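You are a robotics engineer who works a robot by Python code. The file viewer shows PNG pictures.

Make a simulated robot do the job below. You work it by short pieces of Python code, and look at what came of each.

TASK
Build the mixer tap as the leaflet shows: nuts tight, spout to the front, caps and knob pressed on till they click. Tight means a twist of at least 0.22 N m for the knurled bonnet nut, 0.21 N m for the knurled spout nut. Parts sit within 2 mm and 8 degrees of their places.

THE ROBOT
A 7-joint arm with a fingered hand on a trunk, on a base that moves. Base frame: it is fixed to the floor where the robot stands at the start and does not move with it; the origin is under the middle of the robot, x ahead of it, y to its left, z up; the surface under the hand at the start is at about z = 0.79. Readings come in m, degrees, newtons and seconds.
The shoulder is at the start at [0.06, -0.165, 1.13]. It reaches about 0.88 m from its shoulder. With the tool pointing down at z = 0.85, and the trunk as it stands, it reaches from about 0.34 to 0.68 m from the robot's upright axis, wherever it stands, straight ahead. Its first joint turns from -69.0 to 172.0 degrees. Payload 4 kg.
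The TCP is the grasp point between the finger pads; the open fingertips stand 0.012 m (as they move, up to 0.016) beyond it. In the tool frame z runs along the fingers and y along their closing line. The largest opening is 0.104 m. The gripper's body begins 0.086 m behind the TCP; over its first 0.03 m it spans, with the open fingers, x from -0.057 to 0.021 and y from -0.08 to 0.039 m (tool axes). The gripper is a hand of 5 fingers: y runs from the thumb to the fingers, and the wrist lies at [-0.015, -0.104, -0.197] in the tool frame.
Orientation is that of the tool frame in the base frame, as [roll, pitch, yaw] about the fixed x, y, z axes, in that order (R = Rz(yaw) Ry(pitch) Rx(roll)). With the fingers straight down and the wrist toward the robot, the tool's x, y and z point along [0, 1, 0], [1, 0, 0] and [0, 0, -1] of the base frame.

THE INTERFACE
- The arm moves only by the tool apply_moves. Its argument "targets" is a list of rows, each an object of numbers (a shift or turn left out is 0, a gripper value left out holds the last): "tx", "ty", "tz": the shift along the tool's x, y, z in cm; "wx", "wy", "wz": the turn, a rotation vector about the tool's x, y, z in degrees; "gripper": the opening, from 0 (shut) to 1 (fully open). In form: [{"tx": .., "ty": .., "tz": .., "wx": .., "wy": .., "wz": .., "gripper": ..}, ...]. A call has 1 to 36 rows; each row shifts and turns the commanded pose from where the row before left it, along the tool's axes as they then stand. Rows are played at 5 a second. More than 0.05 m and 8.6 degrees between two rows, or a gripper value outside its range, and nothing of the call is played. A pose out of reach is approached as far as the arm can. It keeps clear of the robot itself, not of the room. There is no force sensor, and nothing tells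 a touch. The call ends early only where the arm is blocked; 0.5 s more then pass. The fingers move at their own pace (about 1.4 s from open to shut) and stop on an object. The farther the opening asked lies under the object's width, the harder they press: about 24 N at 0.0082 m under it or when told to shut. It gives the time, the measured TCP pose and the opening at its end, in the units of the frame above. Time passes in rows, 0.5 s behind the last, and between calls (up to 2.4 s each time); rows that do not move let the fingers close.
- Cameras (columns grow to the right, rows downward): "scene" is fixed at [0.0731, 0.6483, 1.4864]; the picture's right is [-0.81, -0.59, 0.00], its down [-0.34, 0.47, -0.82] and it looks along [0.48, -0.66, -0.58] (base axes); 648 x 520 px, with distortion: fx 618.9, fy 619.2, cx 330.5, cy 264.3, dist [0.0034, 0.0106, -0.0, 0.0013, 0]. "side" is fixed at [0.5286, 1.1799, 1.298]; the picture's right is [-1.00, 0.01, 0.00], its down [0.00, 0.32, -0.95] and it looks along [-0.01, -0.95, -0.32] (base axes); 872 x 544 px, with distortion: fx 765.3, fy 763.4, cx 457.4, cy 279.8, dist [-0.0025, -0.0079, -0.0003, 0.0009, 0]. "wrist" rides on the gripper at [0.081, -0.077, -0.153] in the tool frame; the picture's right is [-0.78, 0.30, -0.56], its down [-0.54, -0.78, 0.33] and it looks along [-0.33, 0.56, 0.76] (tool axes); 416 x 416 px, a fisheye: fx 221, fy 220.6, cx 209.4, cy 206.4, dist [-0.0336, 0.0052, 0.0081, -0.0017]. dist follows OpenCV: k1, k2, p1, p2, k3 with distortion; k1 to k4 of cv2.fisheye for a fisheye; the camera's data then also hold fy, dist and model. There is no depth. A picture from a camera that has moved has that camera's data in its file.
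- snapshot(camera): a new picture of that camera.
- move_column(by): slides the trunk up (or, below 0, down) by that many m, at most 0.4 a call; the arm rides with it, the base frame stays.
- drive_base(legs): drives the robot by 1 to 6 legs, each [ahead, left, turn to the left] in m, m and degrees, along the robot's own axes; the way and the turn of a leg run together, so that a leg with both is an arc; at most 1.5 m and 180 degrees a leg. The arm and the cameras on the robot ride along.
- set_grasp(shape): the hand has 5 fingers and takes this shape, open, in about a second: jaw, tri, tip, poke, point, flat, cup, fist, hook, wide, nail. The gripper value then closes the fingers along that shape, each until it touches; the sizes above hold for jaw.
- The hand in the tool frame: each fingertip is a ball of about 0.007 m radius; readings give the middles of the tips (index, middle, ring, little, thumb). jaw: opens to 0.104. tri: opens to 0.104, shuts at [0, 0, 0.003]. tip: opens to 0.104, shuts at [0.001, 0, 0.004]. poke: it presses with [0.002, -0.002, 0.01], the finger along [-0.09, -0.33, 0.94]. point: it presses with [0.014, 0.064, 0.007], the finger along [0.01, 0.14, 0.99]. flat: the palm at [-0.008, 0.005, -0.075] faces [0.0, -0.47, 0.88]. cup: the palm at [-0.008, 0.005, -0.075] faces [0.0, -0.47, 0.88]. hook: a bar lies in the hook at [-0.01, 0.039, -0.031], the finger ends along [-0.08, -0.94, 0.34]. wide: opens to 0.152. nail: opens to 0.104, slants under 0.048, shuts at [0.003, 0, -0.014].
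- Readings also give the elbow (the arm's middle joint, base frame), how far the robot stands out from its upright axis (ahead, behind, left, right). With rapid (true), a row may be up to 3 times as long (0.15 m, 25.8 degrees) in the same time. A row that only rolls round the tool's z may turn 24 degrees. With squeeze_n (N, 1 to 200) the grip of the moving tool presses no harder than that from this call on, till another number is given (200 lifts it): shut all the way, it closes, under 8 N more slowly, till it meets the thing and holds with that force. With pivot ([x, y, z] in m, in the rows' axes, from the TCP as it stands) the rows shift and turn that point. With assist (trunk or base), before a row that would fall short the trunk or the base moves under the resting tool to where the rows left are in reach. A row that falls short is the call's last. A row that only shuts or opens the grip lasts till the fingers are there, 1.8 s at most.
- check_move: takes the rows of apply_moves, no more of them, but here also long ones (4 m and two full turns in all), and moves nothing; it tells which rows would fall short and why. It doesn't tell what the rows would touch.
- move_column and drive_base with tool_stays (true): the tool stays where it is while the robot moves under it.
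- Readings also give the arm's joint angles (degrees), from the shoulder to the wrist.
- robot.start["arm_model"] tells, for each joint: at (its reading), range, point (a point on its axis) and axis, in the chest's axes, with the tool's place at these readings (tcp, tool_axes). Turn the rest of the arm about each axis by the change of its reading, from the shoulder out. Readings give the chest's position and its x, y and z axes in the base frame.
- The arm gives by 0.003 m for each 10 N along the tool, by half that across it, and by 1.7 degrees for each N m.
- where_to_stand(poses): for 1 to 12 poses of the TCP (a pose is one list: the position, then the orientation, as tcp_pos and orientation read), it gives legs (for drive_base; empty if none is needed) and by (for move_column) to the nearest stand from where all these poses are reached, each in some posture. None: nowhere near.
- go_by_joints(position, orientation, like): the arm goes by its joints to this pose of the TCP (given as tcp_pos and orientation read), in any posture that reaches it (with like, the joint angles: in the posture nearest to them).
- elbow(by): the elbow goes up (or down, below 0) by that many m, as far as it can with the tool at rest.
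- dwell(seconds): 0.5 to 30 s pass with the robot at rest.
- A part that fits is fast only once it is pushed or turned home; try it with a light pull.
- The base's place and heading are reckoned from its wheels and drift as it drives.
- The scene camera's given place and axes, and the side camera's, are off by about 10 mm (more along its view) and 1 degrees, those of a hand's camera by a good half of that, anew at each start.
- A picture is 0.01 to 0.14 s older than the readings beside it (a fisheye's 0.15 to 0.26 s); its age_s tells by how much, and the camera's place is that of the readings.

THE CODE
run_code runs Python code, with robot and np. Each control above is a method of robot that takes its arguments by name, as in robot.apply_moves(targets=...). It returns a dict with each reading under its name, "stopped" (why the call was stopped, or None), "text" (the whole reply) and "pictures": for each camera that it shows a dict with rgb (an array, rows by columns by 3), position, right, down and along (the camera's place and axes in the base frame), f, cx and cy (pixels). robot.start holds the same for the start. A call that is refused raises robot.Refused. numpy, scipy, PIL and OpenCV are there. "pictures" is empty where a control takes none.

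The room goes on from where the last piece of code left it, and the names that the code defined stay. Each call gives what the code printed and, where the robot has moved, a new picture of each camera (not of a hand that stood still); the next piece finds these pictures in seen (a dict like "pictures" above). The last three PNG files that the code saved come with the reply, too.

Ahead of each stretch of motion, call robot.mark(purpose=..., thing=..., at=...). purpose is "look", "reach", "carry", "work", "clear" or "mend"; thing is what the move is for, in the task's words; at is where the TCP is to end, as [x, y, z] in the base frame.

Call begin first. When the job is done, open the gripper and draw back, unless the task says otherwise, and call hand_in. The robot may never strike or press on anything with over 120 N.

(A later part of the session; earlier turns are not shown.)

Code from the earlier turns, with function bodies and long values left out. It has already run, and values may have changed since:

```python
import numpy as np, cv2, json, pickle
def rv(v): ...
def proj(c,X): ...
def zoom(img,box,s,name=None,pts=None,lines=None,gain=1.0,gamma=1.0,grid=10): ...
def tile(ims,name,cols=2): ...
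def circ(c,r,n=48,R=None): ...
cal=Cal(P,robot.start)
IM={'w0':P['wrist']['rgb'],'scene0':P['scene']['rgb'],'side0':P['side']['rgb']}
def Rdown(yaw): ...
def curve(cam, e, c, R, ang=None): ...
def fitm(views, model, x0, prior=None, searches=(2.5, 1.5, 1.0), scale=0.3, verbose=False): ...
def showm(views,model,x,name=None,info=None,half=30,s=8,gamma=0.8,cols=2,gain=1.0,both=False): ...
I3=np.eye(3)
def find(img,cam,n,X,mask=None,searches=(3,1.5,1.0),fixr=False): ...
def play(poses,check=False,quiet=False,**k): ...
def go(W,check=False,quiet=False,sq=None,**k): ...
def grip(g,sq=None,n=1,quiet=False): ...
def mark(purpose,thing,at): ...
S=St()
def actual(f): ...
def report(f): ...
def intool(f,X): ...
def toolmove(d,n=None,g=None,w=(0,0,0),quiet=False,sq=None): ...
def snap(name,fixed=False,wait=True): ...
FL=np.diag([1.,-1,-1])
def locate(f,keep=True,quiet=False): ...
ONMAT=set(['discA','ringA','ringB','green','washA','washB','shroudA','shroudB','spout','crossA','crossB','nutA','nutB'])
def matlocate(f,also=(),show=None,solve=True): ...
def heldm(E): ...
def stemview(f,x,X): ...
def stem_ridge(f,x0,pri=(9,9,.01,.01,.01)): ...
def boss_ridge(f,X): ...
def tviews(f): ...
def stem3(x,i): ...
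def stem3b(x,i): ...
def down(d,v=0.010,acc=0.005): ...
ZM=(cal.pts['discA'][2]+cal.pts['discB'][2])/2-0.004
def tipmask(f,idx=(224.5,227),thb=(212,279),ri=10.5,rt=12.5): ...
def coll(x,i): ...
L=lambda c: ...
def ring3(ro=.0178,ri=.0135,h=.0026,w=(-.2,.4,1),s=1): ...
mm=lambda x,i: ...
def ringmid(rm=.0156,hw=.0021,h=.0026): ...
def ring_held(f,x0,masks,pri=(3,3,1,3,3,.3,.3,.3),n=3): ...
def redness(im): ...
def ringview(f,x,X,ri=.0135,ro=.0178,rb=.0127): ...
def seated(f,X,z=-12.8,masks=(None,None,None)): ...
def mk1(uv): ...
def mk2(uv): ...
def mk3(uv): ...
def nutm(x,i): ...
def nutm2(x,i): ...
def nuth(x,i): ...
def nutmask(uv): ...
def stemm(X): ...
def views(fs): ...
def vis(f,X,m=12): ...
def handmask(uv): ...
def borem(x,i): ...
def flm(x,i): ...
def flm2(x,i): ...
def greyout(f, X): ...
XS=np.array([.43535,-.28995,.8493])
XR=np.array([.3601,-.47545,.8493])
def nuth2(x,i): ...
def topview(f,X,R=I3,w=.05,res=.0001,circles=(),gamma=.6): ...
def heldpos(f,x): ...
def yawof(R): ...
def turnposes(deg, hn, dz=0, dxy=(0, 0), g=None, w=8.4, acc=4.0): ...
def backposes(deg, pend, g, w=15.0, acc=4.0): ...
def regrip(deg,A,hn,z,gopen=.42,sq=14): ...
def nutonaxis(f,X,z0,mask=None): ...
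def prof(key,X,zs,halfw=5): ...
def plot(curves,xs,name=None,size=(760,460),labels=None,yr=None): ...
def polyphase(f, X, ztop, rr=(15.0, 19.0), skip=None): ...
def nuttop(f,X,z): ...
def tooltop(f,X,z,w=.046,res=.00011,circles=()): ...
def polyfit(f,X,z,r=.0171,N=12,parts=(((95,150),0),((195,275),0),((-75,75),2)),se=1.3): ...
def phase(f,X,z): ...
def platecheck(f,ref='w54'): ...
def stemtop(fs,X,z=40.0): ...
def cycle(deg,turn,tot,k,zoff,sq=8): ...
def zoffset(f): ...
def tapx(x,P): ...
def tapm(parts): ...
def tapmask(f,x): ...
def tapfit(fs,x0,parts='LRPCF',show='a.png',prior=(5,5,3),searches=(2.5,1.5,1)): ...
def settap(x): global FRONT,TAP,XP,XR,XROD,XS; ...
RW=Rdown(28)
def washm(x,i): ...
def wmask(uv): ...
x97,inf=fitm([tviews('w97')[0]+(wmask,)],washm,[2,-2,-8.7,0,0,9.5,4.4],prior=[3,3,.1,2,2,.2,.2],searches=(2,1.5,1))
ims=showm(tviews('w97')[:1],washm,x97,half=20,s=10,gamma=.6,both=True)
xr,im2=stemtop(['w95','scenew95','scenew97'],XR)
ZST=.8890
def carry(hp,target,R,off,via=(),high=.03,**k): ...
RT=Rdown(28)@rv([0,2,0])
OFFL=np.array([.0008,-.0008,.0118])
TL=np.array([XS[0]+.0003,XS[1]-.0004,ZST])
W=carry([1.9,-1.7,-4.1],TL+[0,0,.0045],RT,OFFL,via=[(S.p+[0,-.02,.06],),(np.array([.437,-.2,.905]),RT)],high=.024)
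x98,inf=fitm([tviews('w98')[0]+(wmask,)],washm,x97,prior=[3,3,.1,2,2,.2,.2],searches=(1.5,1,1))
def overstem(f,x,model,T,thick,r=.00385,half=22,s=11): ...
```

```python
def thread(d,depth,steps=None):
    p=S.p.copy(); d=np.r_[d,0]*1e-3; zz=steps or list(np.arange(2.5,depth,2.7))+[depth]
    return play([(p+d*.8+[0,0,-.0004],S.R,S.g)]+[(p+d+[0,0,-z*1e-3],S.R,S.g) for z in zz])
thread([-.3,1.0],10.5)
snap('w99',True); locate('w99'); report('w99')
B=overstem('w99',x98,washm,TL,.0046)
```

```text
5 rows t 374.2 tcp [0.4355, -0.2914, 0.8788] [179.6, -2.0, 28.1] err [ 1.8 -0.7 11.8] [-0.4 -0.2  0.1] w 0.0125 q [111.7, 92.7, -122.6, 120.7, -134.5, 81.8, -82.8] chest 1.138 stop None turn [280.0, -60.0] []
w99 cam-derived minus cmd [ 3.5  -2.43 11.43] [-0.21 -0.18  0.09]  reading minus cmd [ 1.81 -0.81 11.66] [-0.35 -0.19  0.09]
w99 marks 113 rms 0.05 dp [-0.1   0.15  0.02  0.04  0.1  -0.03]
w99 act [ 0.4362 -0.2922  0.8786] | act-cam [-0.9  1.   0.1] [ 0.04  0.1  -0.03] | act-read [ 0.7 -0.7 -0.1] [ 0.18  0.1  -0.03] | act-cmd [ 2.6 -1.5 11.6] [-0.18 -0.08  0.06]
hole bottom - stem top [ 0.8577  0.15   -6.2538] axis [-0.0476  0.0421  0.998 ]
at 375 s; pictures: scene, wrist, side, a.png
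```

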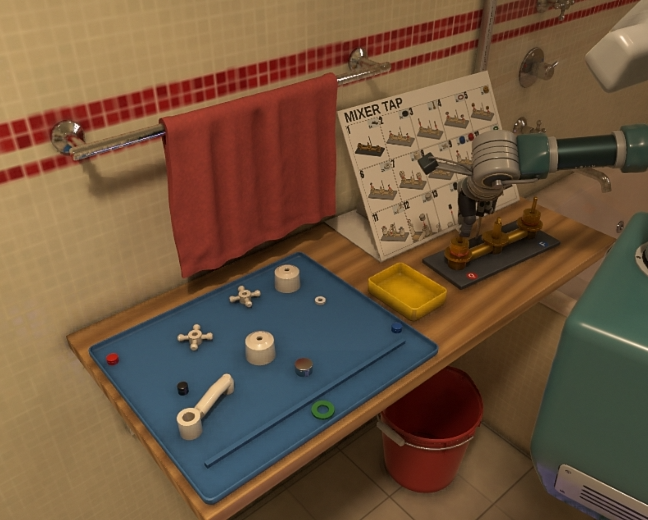

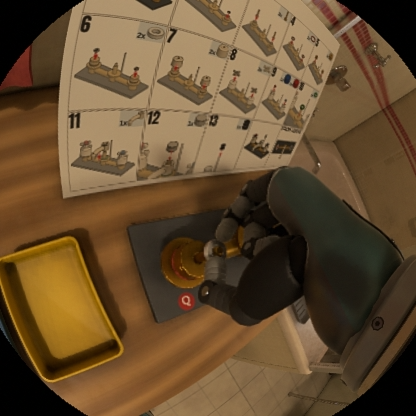

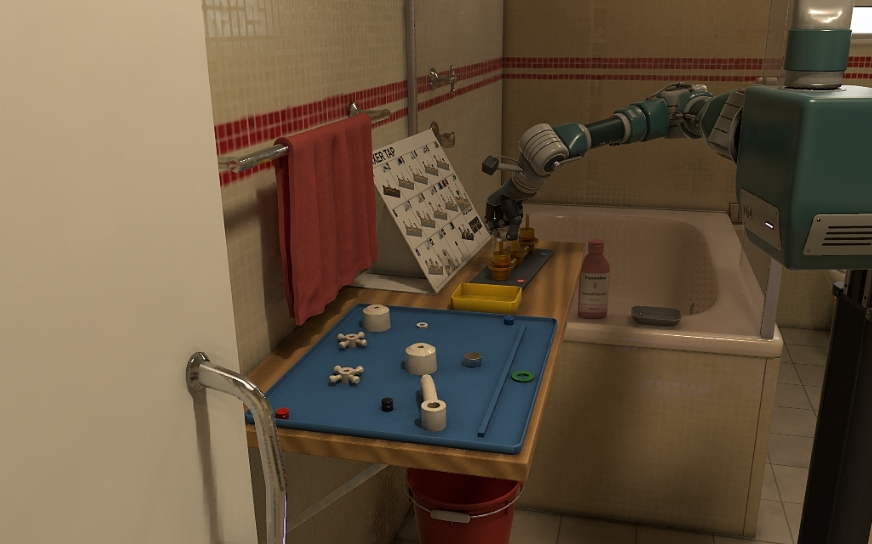

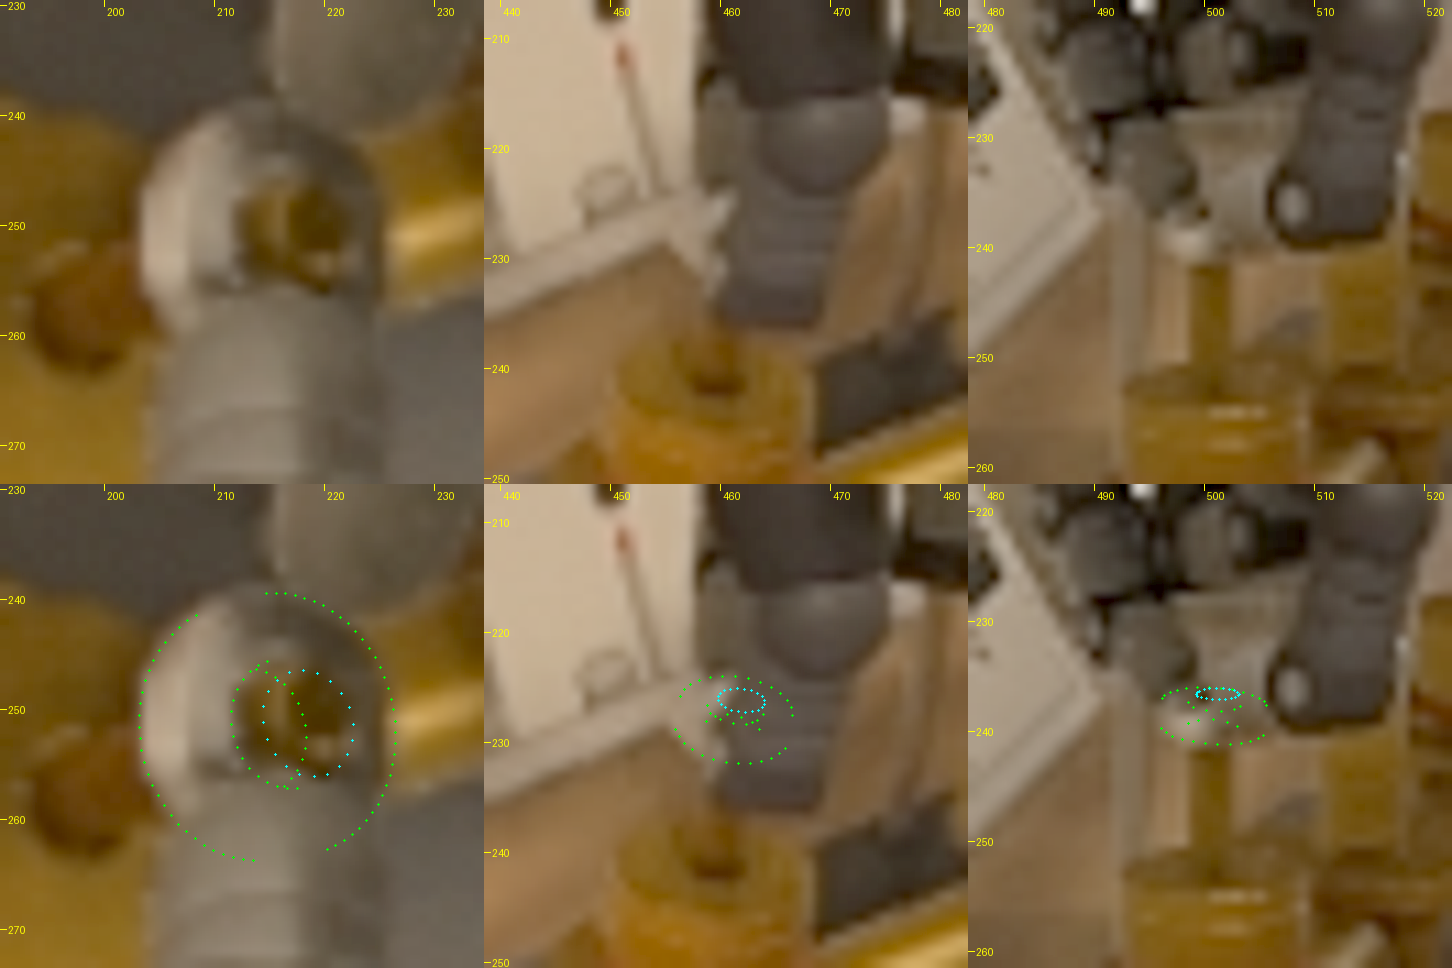

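```python
go([(S.p+[-.0005,0,-.012],),(S.p+[-.0005,0,-.025],)],v=.008,acc=.004)
mark('clear','washer',S.p+OFFL+[0,0,.05])
grip(.28,n=1)
snap('w100',True); locate('w100'); report('w100')
def onstem(f,X,circs,half=24,s=10,name='a.png',zc=None):
    ims=[]
    for k,(im,c) in enumerate(views([f,'scene'+f,'side'+f])):
        L=[proj(c,circ(np.r_[X[:2],z],r,40)) for z,r in circs]; u=np.round(proj(c,np.r_[X[:2],zc or circs[0][0]])); h=half if k==0 else int(half*.67); ss=s if k==0 else int(s*1.5)
        box=(u[0]-h,u[1]-h,u[0]+h,u[1]+h); ims.append((zoom(im,box,ss,gamma=.6),zoom(im,box,ss,gamma=.6,lines=L)))
    tile([a for a,b in ims]+[b for a,b in ims],name,3)
onstem('w100',XS,[(.8606,.0095),(.856,.0095),(.856,.0171)])
```

```text
5 rows t 376.1 tcp [0.4341, -0.2919, 0.8541] [179.6, -2.0, 28.1] err [ 0.9 -1.2 12.1] [-0.4 -0.2  0.1] w 0.0125 q [108.6, 91.6, -124.5, 119.8, -137.0, 78.5, -79.4] chest 1.138 stop None turn [280.0, -60.0] []
1 rows t 377.6 tcp [0.4342, -0.292, 0.8541] [179.6, -2.0, 28.1] err [ 1.  -1.3 12.1] [-0.4 -0.2  0.1] w 0.0293 q [108.6, 91.6, -124.5, 119.7, -136.9, 78.5, -79.5] chest 1.138 stop None turn [280.0, -60.0] []
w100 cam-derived minus cmd [ 3.17 -0.94 12.22] [-0.2  -0.15  0.18]  reading minus cmd [ 1.01 -1.31 12.06] [-0.26 -0.14 -0.01]
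w100 marks 112 rms 0.047 dp [ 0.54  0.06 -0.58  0.04  0.07 -0.12]
w100 act [ 0.4358 -0.2918  0.8536] | act-cam [-0.5 -0.1 -0.7] [ 0.04  0.07 -0.12] | act-read [ 1.6  0.2 -0.5] [0.11 0.06 0.07] | act-cmd [ 2.6 -1.1 11.6] [-0.16 -0.08  0.06]
at 378 s; pictures: scene, wrist, side, a.png
```

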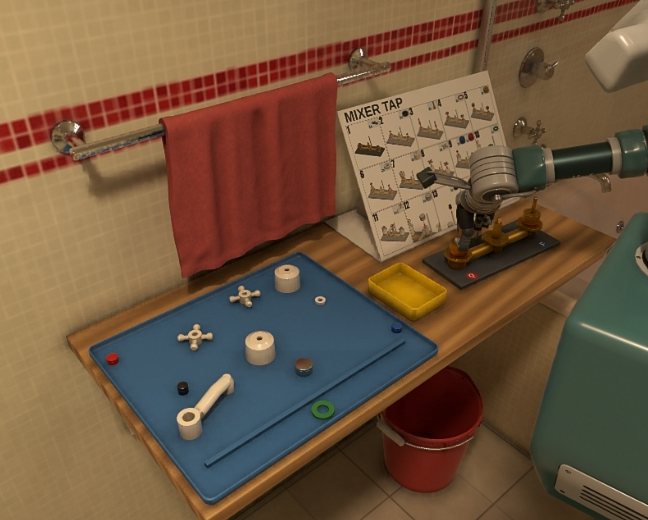

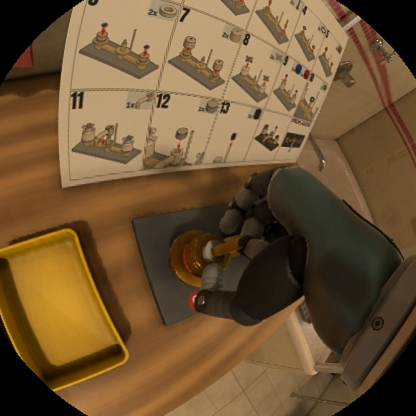

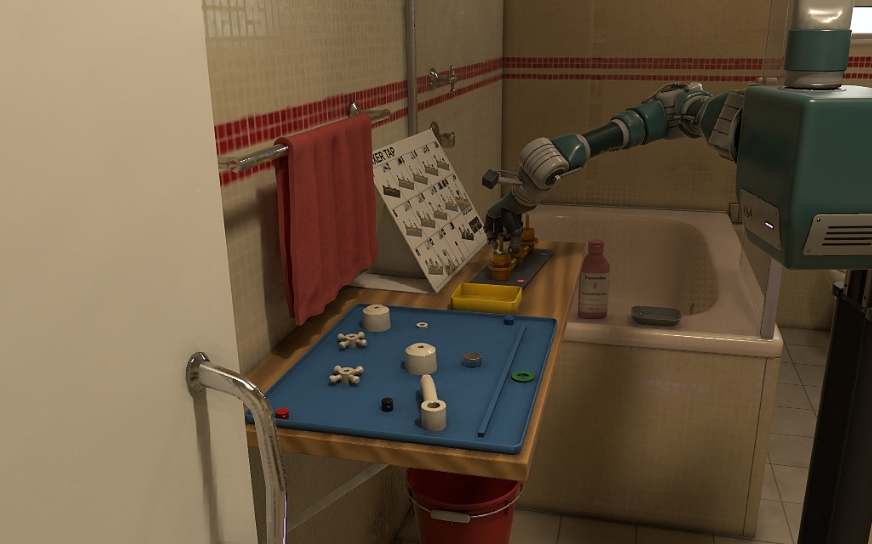

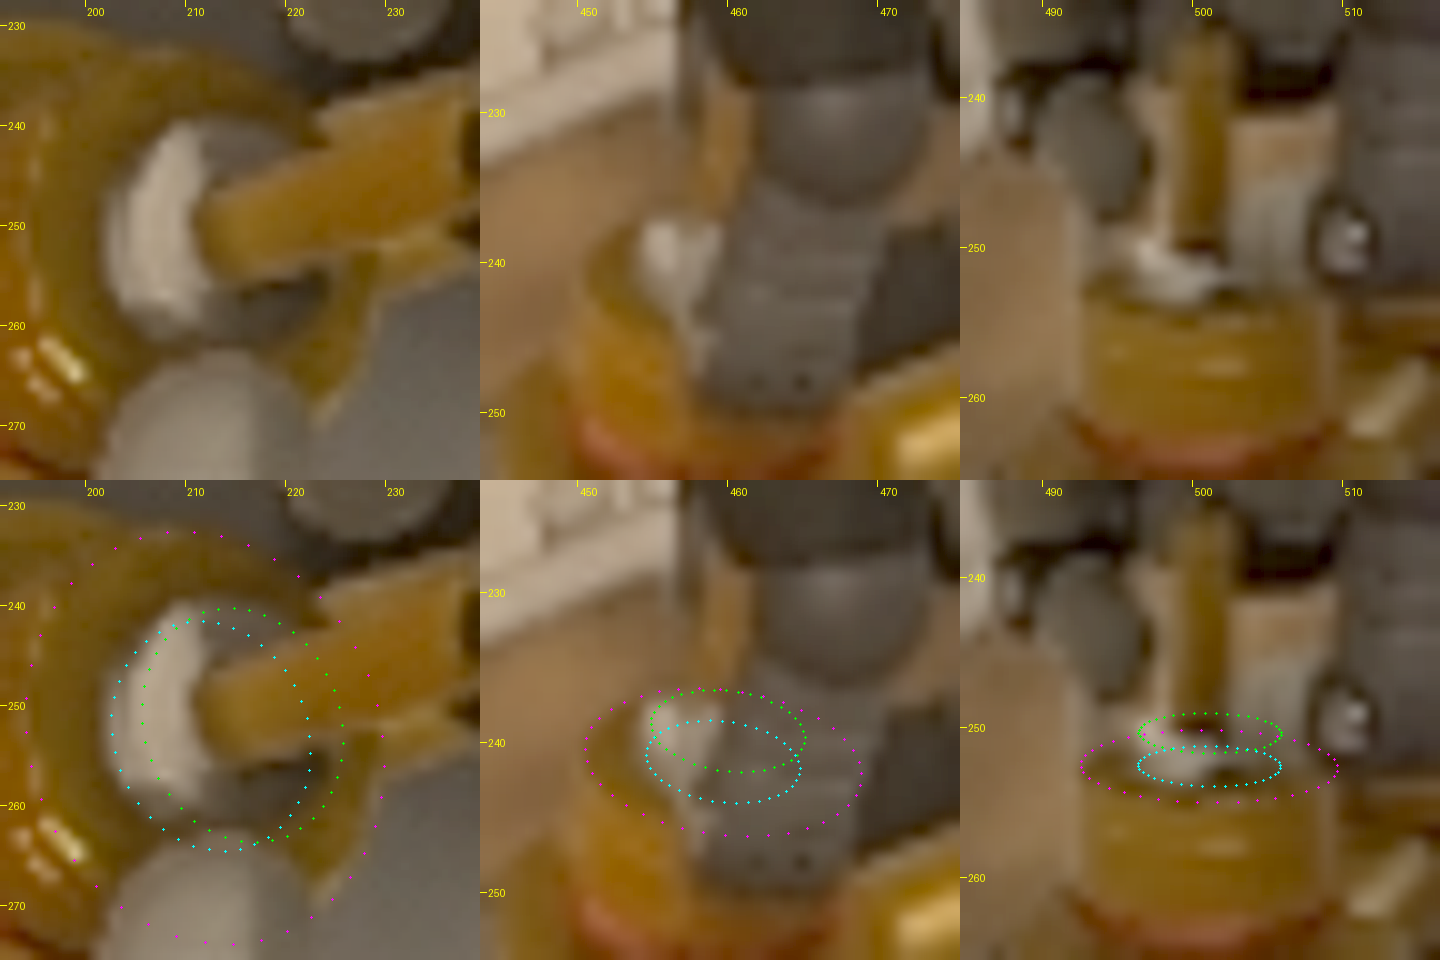

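```python
XW=cal.pts['washB']; OFFM=np.array([0.0028,-.0008,.0105])
hov=np.array([XW[0],XW[1],ZM+.022])-RW@[.0026,-.001,0]-OFFM
mark('reach','washer',[XW[0],XW[1],ZM-.004])
W=[(S.p+[0,0,.045],),(S.p+[.02,.04,.062],RW),(hov+[-.01,-.02,.06],RW,.28),(hov,)]
go(W,blend=.025)
snap('w101',True); matlocate('w101',also=['washB'],solve=False); print(S.r['fingertips'],S.r['width'])
X,x,inf,m=find(IM['w101'],cal.cam('w101'),'washB',cal.pts['washB']); h=intool('w101',X)*1e3; print(h,x[2:])
```

```text
13 rows t 381.2 tcp [0.5834, -0.0536, 0.8183] [-179.9, 0.1, 27.9] err [ 1.4 -1.3 12.7] [ 0.   0.1 -0.1] w 0.0294 q [95.4, 39.8, -116.8, 99.0, -121.0, 87.6, -52.5] chest 1.1299 stop None turn [250.0, -90.0] []
w101 cam-derived minus cmd [ 3.26 -1.13 12.43] [0.06 0.12 0.  ]  reading minus cmd [ 2.39 -0.96 12.07] [0. 0. 0.]
w101 {'crossB': ([0.1, -0.1], [4.51], np.float64(0.15)), 'shroudB': ([0.2, 0.0], [4.52], np.float64(0.21)), 'washB': ([0.3, -0.1], [9.5, 4.5], np.float64(0.22))}
w101 marks 5 rms 0.034 dp [-0.23  0.1   0.15  0.04 -0.    0.01]
w101 act [ 0.5846 -0.0533  0.818 ] | act-cam [-0.7  0.2 -0. ] [ 0.04 -0.    0.01] | act-read [0.2 0.  0.3] [0.1  0.12 0.02] | act-cmd [ 2.6 -0.9 12.4] [0.1  0.12 0.02]
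[[0.0014, 0.0224, -0.0144], [-0.0087, -0.0039, -0.0466], [-0.025, -0.0078, -0.0554], [-0.037, -0.0078, -0.0625], [0.0018, -0.0228, -0.0152]] 0.0294
[ 2.8933 -0.9083 19.3882] [9.5076 4.4962]
at 382 s; pictures: scene, wrist, side
```

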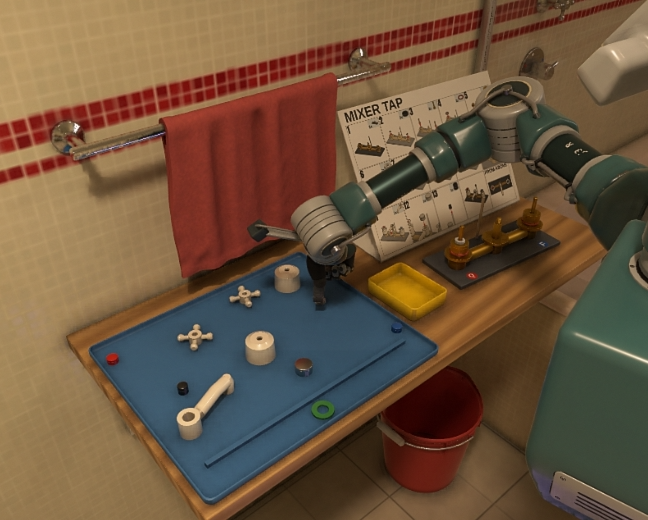

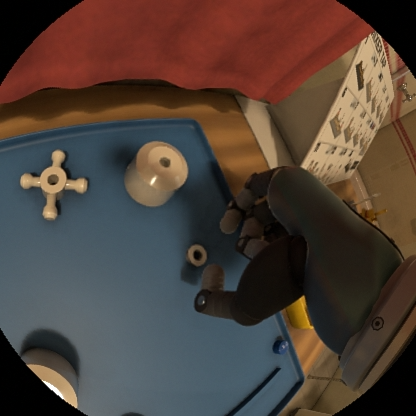

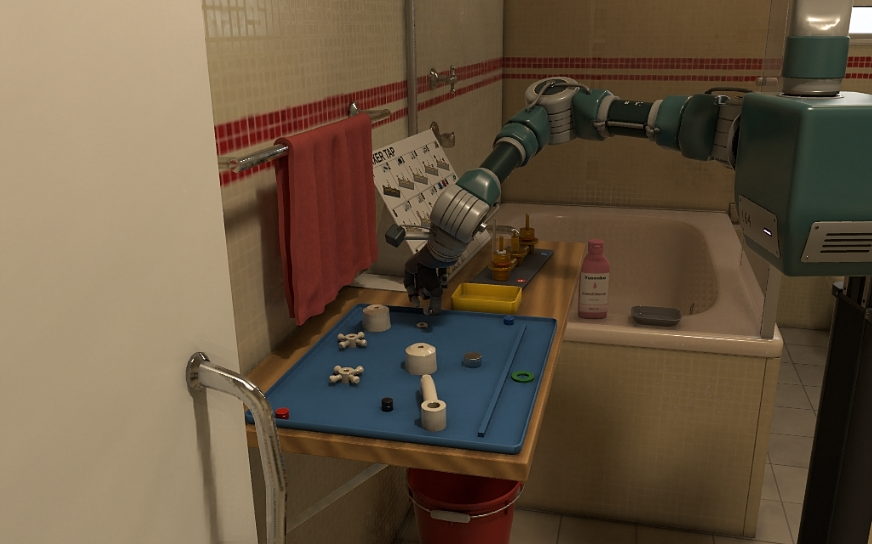

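```python
down([0.3,0.1,29.4])
grip(0,sq=5,n=3); print(S.r['fingertips'])
mark('carry','washer',[XR[0],XR[1],.854])
toolmove([0,0,-32],4)
snap('w102',True); ONMAT.discard('washB'); matlocate('w102',solve=False); print(S.r['fingertips'])
x102,inf=fitm([tviews('w102')[0]+(wmask,)],washm,x97,prior=[3,3,.1,2,2,.2,.2],searches=(2,1.5,1)); print(x102.round(2),inf['sd'].round(2),inf['rms'],inf['per'])
tile(showm(tviews('w102'),washm,x102,half=20,s=12,gamma=.6,both=True),'a.png',2)
```

```text
5 rows t 383.0 tcp [0.5857, -0.0544, 0.7878] [-180.0, 0.1, 28.0] err [ 3.4 -2.1 11.6] [-0.   0.1  0. ] w 0.0294 q [92.1, 38.8, -117.7, 96.9, -123.3, 85.2, -51.0] chest 1.1299 stop None turn [250.0, -90.0] []
3 rows t 384.7 tcp [0.5836, -0.0539, 0.789] [-180.0, 0.0, 28.0] err [ 1.3 -1.6 12.8] [0. 0. 0.] w 0.0121 q [92.2, 38.8, -117.7, 96.9, -123.3, 85.2, -51.1] chest 1.1299 stop None turn [250.0, -90.0] []
[[0.0035, 0.0136, -0.013], [-0.0087, -0.0034, -0.053], [-0.0252, -0.0065, -0.061], [-0.0356, -0.0083, -0.0681], [0.002, -0.015, -0.0154]]
4 rows t 385.9 tcp [0.5837, -0.0546, 0.819] [-180.0, 0.0, 28.0] err [ 1.4 -2.3 10.8] [0. 0. 0.] w 0.0113 q [95.2, 40.1, -116.4, 99.1, -121.2, 87.7, -52.8] chest 1.1299 stop None turn [250.0, -90.0] []
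w102 cam-derived minus cmd [ 2.22 -2.89 11.  ] [0.06 0.07 0.03]  reading minus cmd [ 1.48 -2.41 10.57] [0. 0. 0.]
w102 {'crossB': ([-0.1, -0.4], [4.6], np.float64(0.12)), 'shroudB': ([-0.2, -0.5], [4.57], np.float64(0.15))}
w102 marks 4 rms 0.035 dp [ 0.17  0.38 -0.1   0.    0.    0.02]
w102 act [ 0.5843 -0.0546  0.8189] | act-cam [-0.2  0.6 -0.3] [0.   0.   0.02] | act-read [0.5 0.1 0.1] [0.06 0.08 0.05] | act-cmd [ 2.  -2.3 10.7] [0.06 0.08 0.05]
[[0.0035, 0.0136, -0.013], [-0.0092, -0.003, -0.0573], [-0.0254, -0.0048, -0.0639], [-0.036, -0.006, -0.0695], [0.002, -0.015, -0.0154]]
[ 3.65 -0.9  -8.7  -1.1  -0.66  9.44  4.34] [0.14 0.14 0.13 1.64 1.8  0.12 0.15] 0.17739625965314706 [(0, 0, 14, -0.05), (0, 1, 18, 0.08), (0, 2, 16, -0.03), (0, 3, 13, 0.06)]
at 386 s; pictures: scene, wrist, side, a.png
```

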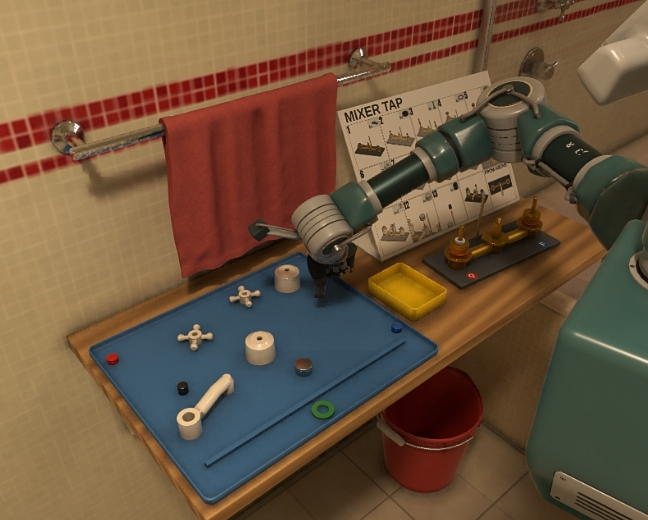

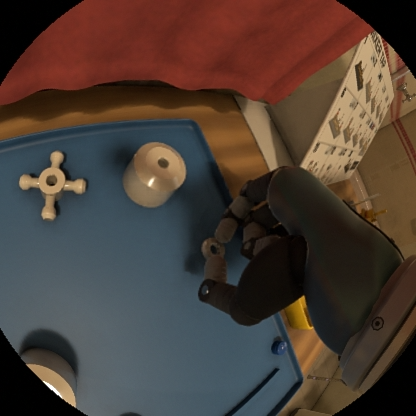

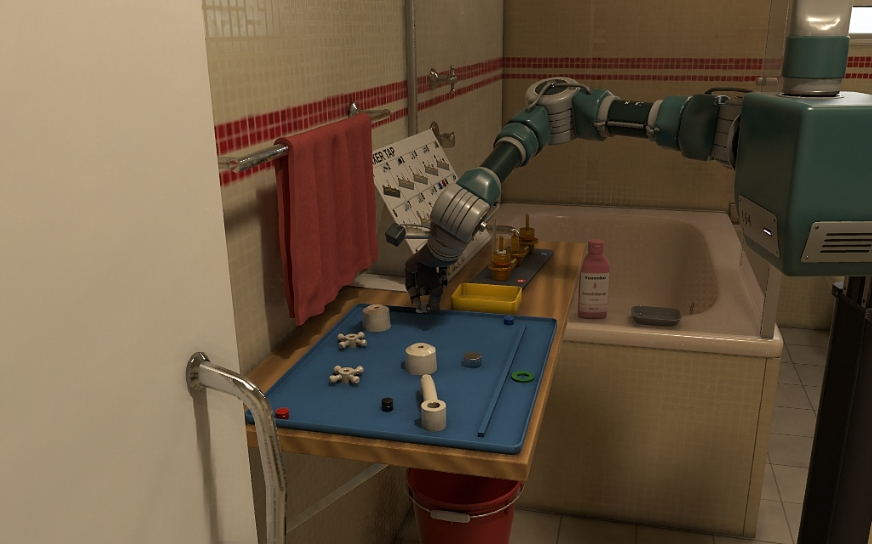

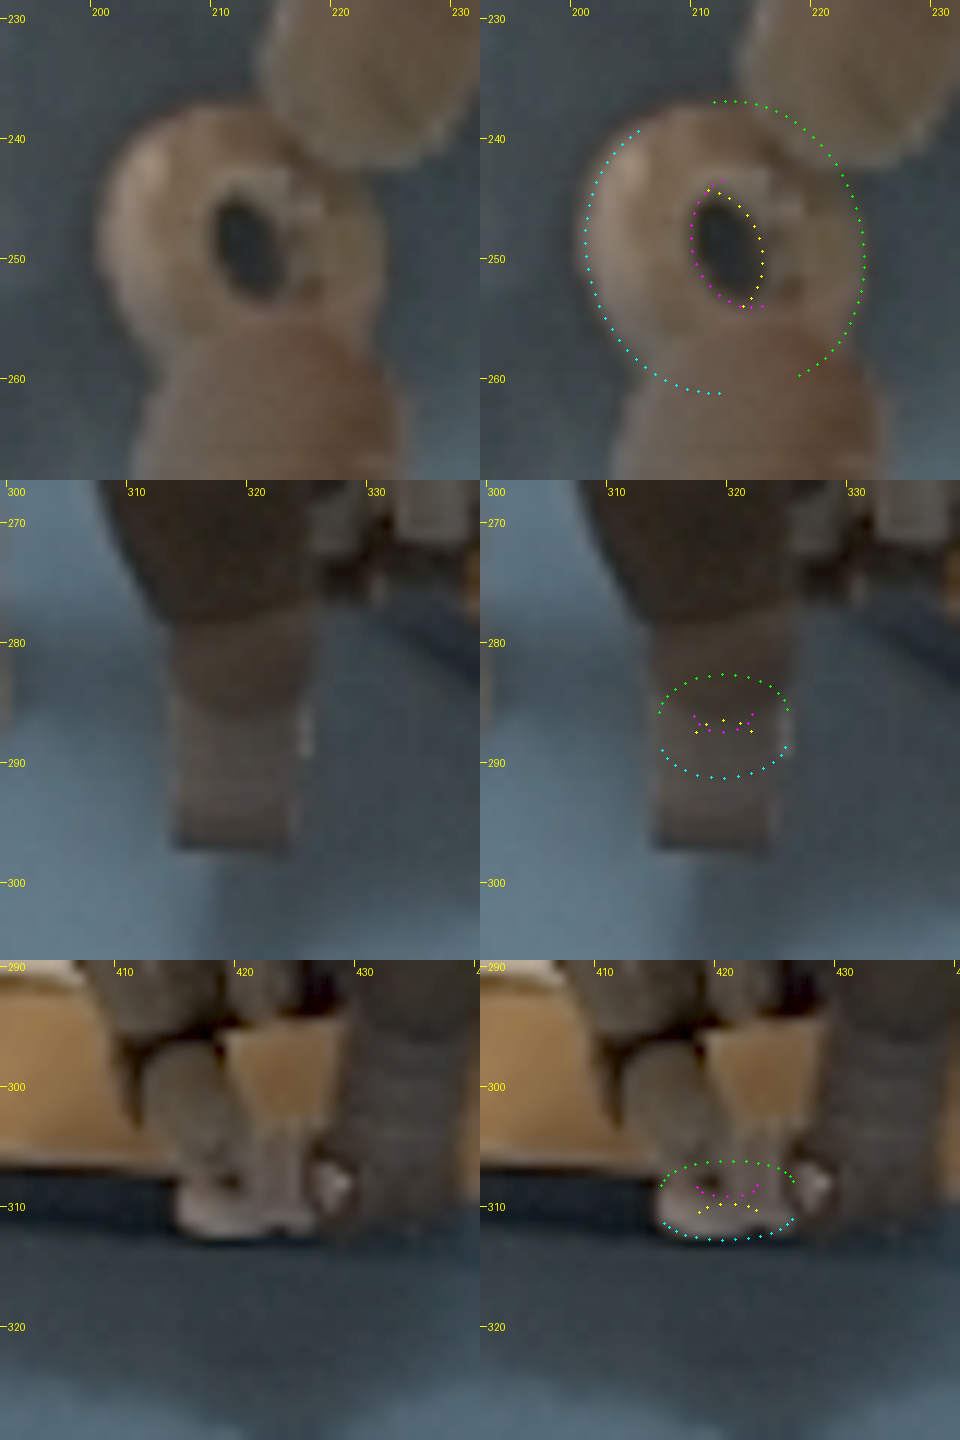

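```python
OFFR=np.array([.0005,-.0005,.0125]); TR=np.array([XR[0]-.0004,XR[1]+.0003,ZST])
x102[:3]=[3.75,-1.0,-8.9]
W=carry([3.75,-1.0,-4.3],TR+[0,0,.0045],RW,OFFR,via=[(S.p+[-.015,-.01,.055],),(np.array([.42,-.2,.915]),),(np.array([.365,-.39,.912]),)],high=.026)
go(W,blend=.035,vend=.6)
snap('w103',True); locate('w103'); report('w103'); tapfit(['w103'],TAP,'RPF',show=None,prior=(.5,.5,.01))
x103,inf=fitm([tviews('w103')[0]+(wmask,)],washm,x102,prior=[3,3,.1,2,2,.2,.2],searches=(1.5,1,1)); print(x103.round(2),inf['sd'].round(2),inf['rms'],inf['per'])
B=overstem('w103',x103,washm,TR,.0046); phase('w103',XR,6.6)
```

```text
19 rows t 390.5 tcp [0.3627, -0.4819, 0.8884] [-180.0, 0.0, 28.0] err [ 0.2 -2.4 11.7] [0. 0. 0.] w 0.0112 q [115.8, 110.3, -113.5, 100.3, -129.5, 71.0, -121.8] chest 1.1299 stop None turn [150.0, -30.0] []
w103 cam-derived minus cmd [ 0.94 -1.21 12.53] [0.12 0.07 0.03]  reading minus cmd [ 0.19 -2.17 11.7 ] [0. 0. 0.]
w103 marks 69 rms 0.048 dp [ 0.15  0.1  -0.01 -0.07 -0.04 -0.01]
w103 act [ 0.3632 -0.4811  0.8888] | act-cam [-0.2 -0.4 -0.4] [-0.07 -0.04 -0.01] | act-read [0.5 0.6 0.4] [0.05 0.03 0.02] | act-cmd [ 0.7 -1.6 12.1] [0.05 0.03 0.02]
tap [ 3.1  -1.05  1.92] [0.06 0.07 0.01] 0.24 [(0, 0, 36, -0.02), (0, 1, 97, -0.15), (0, 2, 35, -0.04)]
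[ 4.04 -1.9  -8.9  -1.17 -7.76  9.27  4.4 ] [0.34 0.2  0.13 2.36 5.53 0.3  0.21] 0.3526436152797874 [(0, 0, 4, -0.19), (0, 1, 16, 0.03), (0, 2, 13, -0.17), (0, 3, 3, 0.24)]
hole bottom - stem top [-0.4516 -0.5419  4.142 ] axis [0.1102 0.0805 0.9906]
w103 yaw 28.0 world phase 8.3  rel hand 10.3  amp 0.10 err 0.19 n 130
at 391 s; pictures: scene, wrist, side, a.png
```

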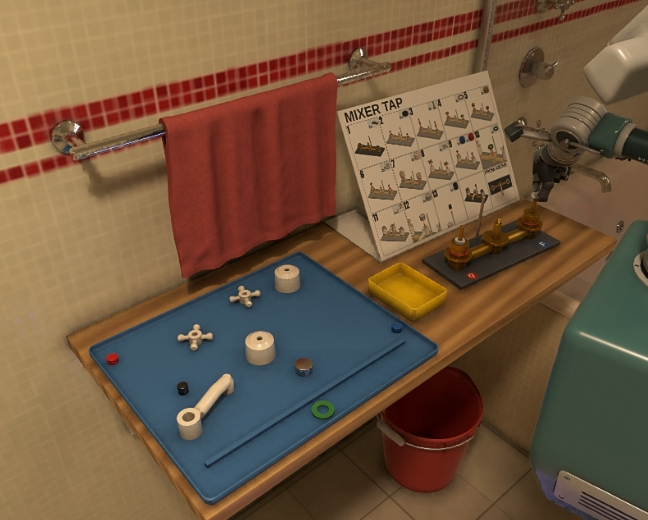

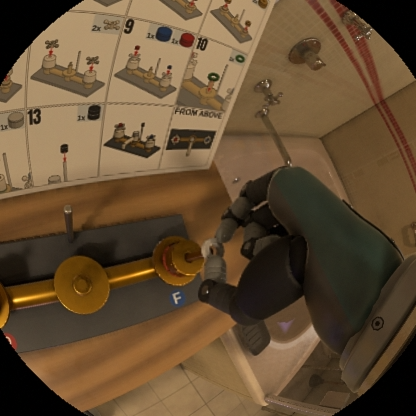

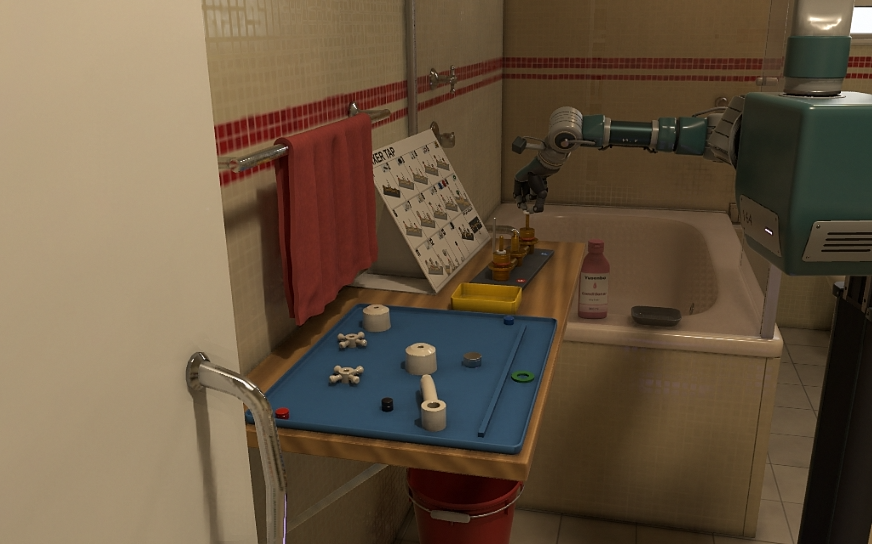

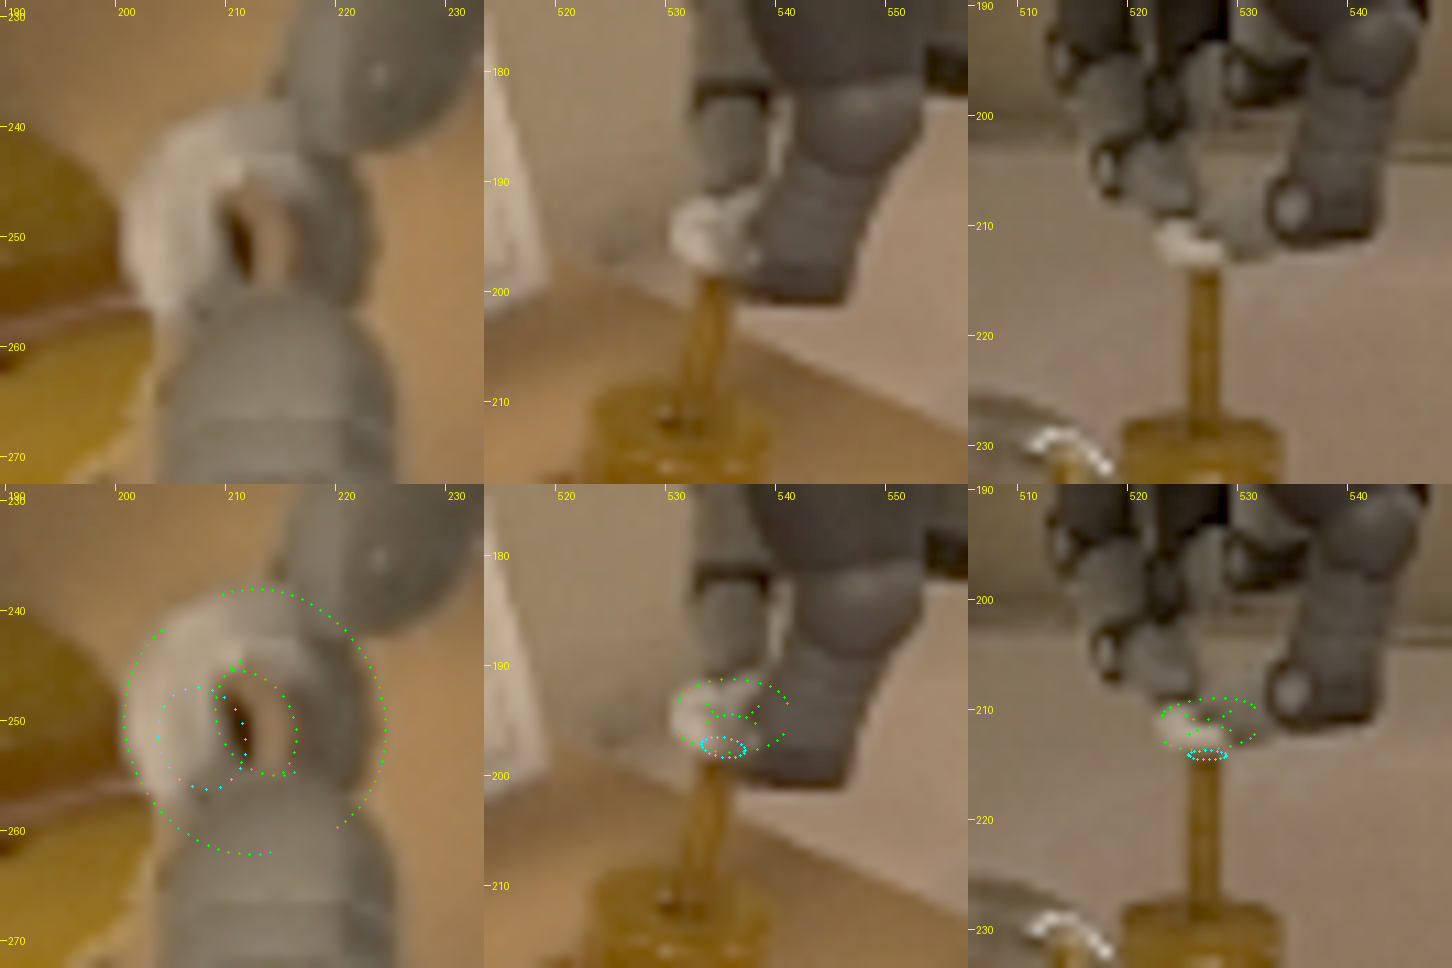

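```python
thread([-.15,.7],10.5)
snap('w104',True); locate('w104'); report('w104')
B=overstem('w104',x102,washm,TR,.0046)
```

```text
5 rows t 392.3 tcp [0.3628, -0.4802, 0.8773] [-180.0, 0.0, 28.0] err [ 0.4 -1.4 11.1] [0. 0. 0.] w 0.0111 q [117.4, 110.7, -116.4, 100.2, -130.5, 70.0, -121.2] chest 1.1315 stop None turn [160.0, -30.0] []
w104 cam-derived minus cmd [ 1.22 -2.84 11.69] [0.08 0.07 0.09]  reading minus cmd [ 0.44 -1.37 11.4 ] [0. 0. 0.]
w104 marks 62 rms 0.042 dp [ 0.33  0.7   0.59  0.    0.01 -0.09]
w104 act [ 0.3635 -0.4802  0.8783] | act-cam [-0.1  1.4  0.4] [ 0.    0.01 -0.09] | act-read [ 0.7 -0.   0.7] [ 0.08  0.07 -0.  ] | act-cmd [ 1.2 -1.4 12.1] [ 0.08  0.07 -0.  ]
hole bottom - stem top [ 0.5126 -0.3129 -6.3681] axis [0.0025 0.0208 0.9998]
at 393 s; pictures: scene, wrist, side, a.png
```

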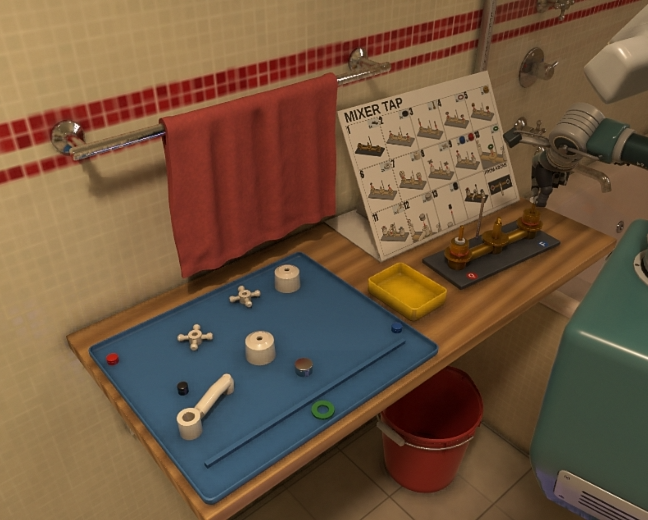

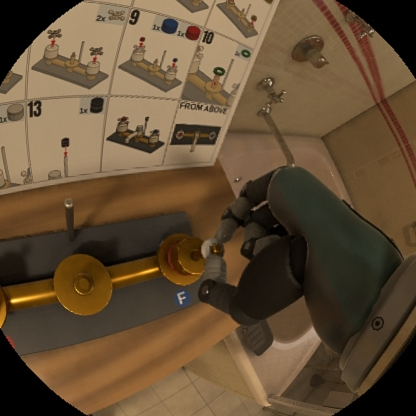

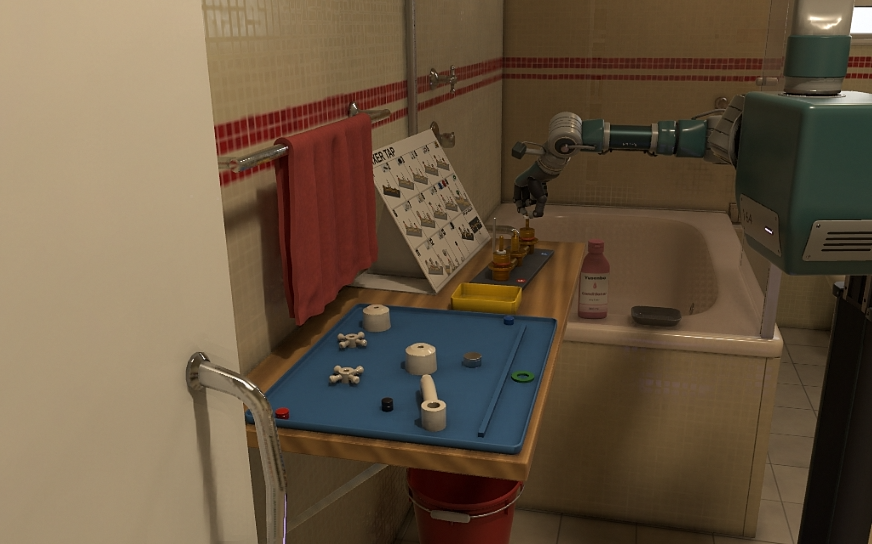

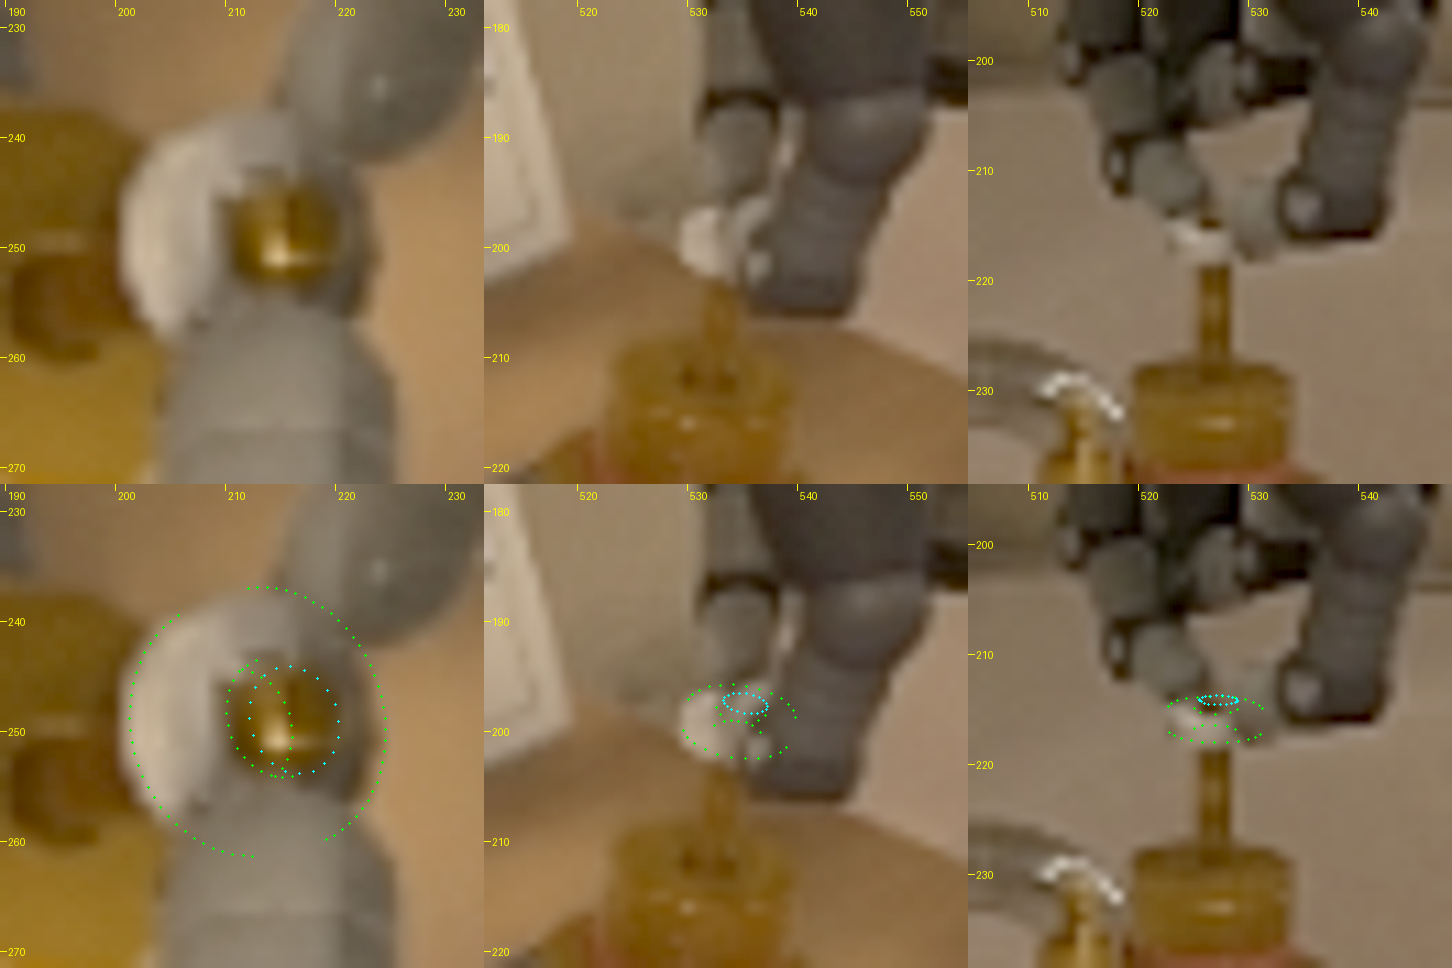

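```python
go([(S.p+[-.0002,0,-.012],),(S.p+[-.0002,0,-.025],)],v=.008,acc=.004)
mark('clear','washer',S.p+OFFR+[0,0,.05])
grip(.28,n=1)
snap('w105',True); locate('w105'); report('w105')
onstem('w105',XR,[(.8606,.0095),(.856,.0095),(.856,.0171)])
def shm(x,i):
    c=np.array(x[:3])*1e-3; rh,rt,ro,hc,H=np.array(x[3:8])*1e-3
    return c,I3,[dict(r=rh,z=0,a=(-90,90),pol=1),dict(r=ro,z=-H,a=(-80,80),pol=-1),dict(r=ro,z=(-H+.003,-hc-.003),side=1,pol=-1),dict(r=ro,z=(-H+.003,-hc-.003),side=-1,pol=-1),dict(r=ro,z=-hc,a=(100,260),pol=-1)]
V=views(['w101','w102','w96','w97','scenew105','sidew105'])
xs,inf=fitm(V,shm,np.r_[cal.pts['shroudB']*1e3,4.5,15,22.5,5,35.3],prior=[2,2,1,1,.01,2,3,1]); print(xs.round(2),inf['sd'].round(2),inf['rms'])
showm(V,shm,xs,'b.png',half=36,s=6,gamma=.7,cols=3)
```

```text
5 rows t 394.2 tcp [0.3638, -0.4808, 0.8528] [-180.0, 0.1, 27.9] err [ 1.6 -2.  11.6] [-0.   0.1 -0.1] w 0.0111 q [115.7, 110.1, -119.7, 99.0, -131.6, 65.7, -118.3] chest 1.1315 stop None turn [150.0, -30.0] []
1 rows t 395.7 tcp [0.364, -0.4807, 0.853] [-179.9, 0.0, 27.9] err [ 1.8 -1.9 11.8] [ 0.1  0.  -0.1] w 0.0299 q [115.7, 110.1, -119.7, 99.1, -131.6, 65.7, -118.4] chest 1.1315 stop None turn [150.0, -30.0] []
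w105 cam-derived minus cmd [ 1.14 -2.21 12.14] [0.11 0.07 0.  ]  reading minus cmd [ 1.84 -1.87 11.8 ] [ 0.09  0.05 -0.1 ]
w105 marks 46 rms 0.041 dp [ 0.24 -0.29  0.13 -0.03 -0.    0.  ]
w105 act [ 0.3639 -0.4812  0.8533] | act-cam [ 0.6 -0.1 -0. ] [-0.03 -0.    0.  ] | act-read [-0.1 -0.5  0.3] [-0.01  0.02  0.11] | act-cmd [ 1.7 -2.3 12.1] [0.08 0.07 0.01]
[665.37 -54.41 829.73   4.46  15.    23.69   5.31  35.94] [0.06 0.08 0.18 0.1  0.01 0.06 0.19 0.19] 0.29046392410845173
at 396 s; pictures: scene, wrist, side, a.png, b.png
```

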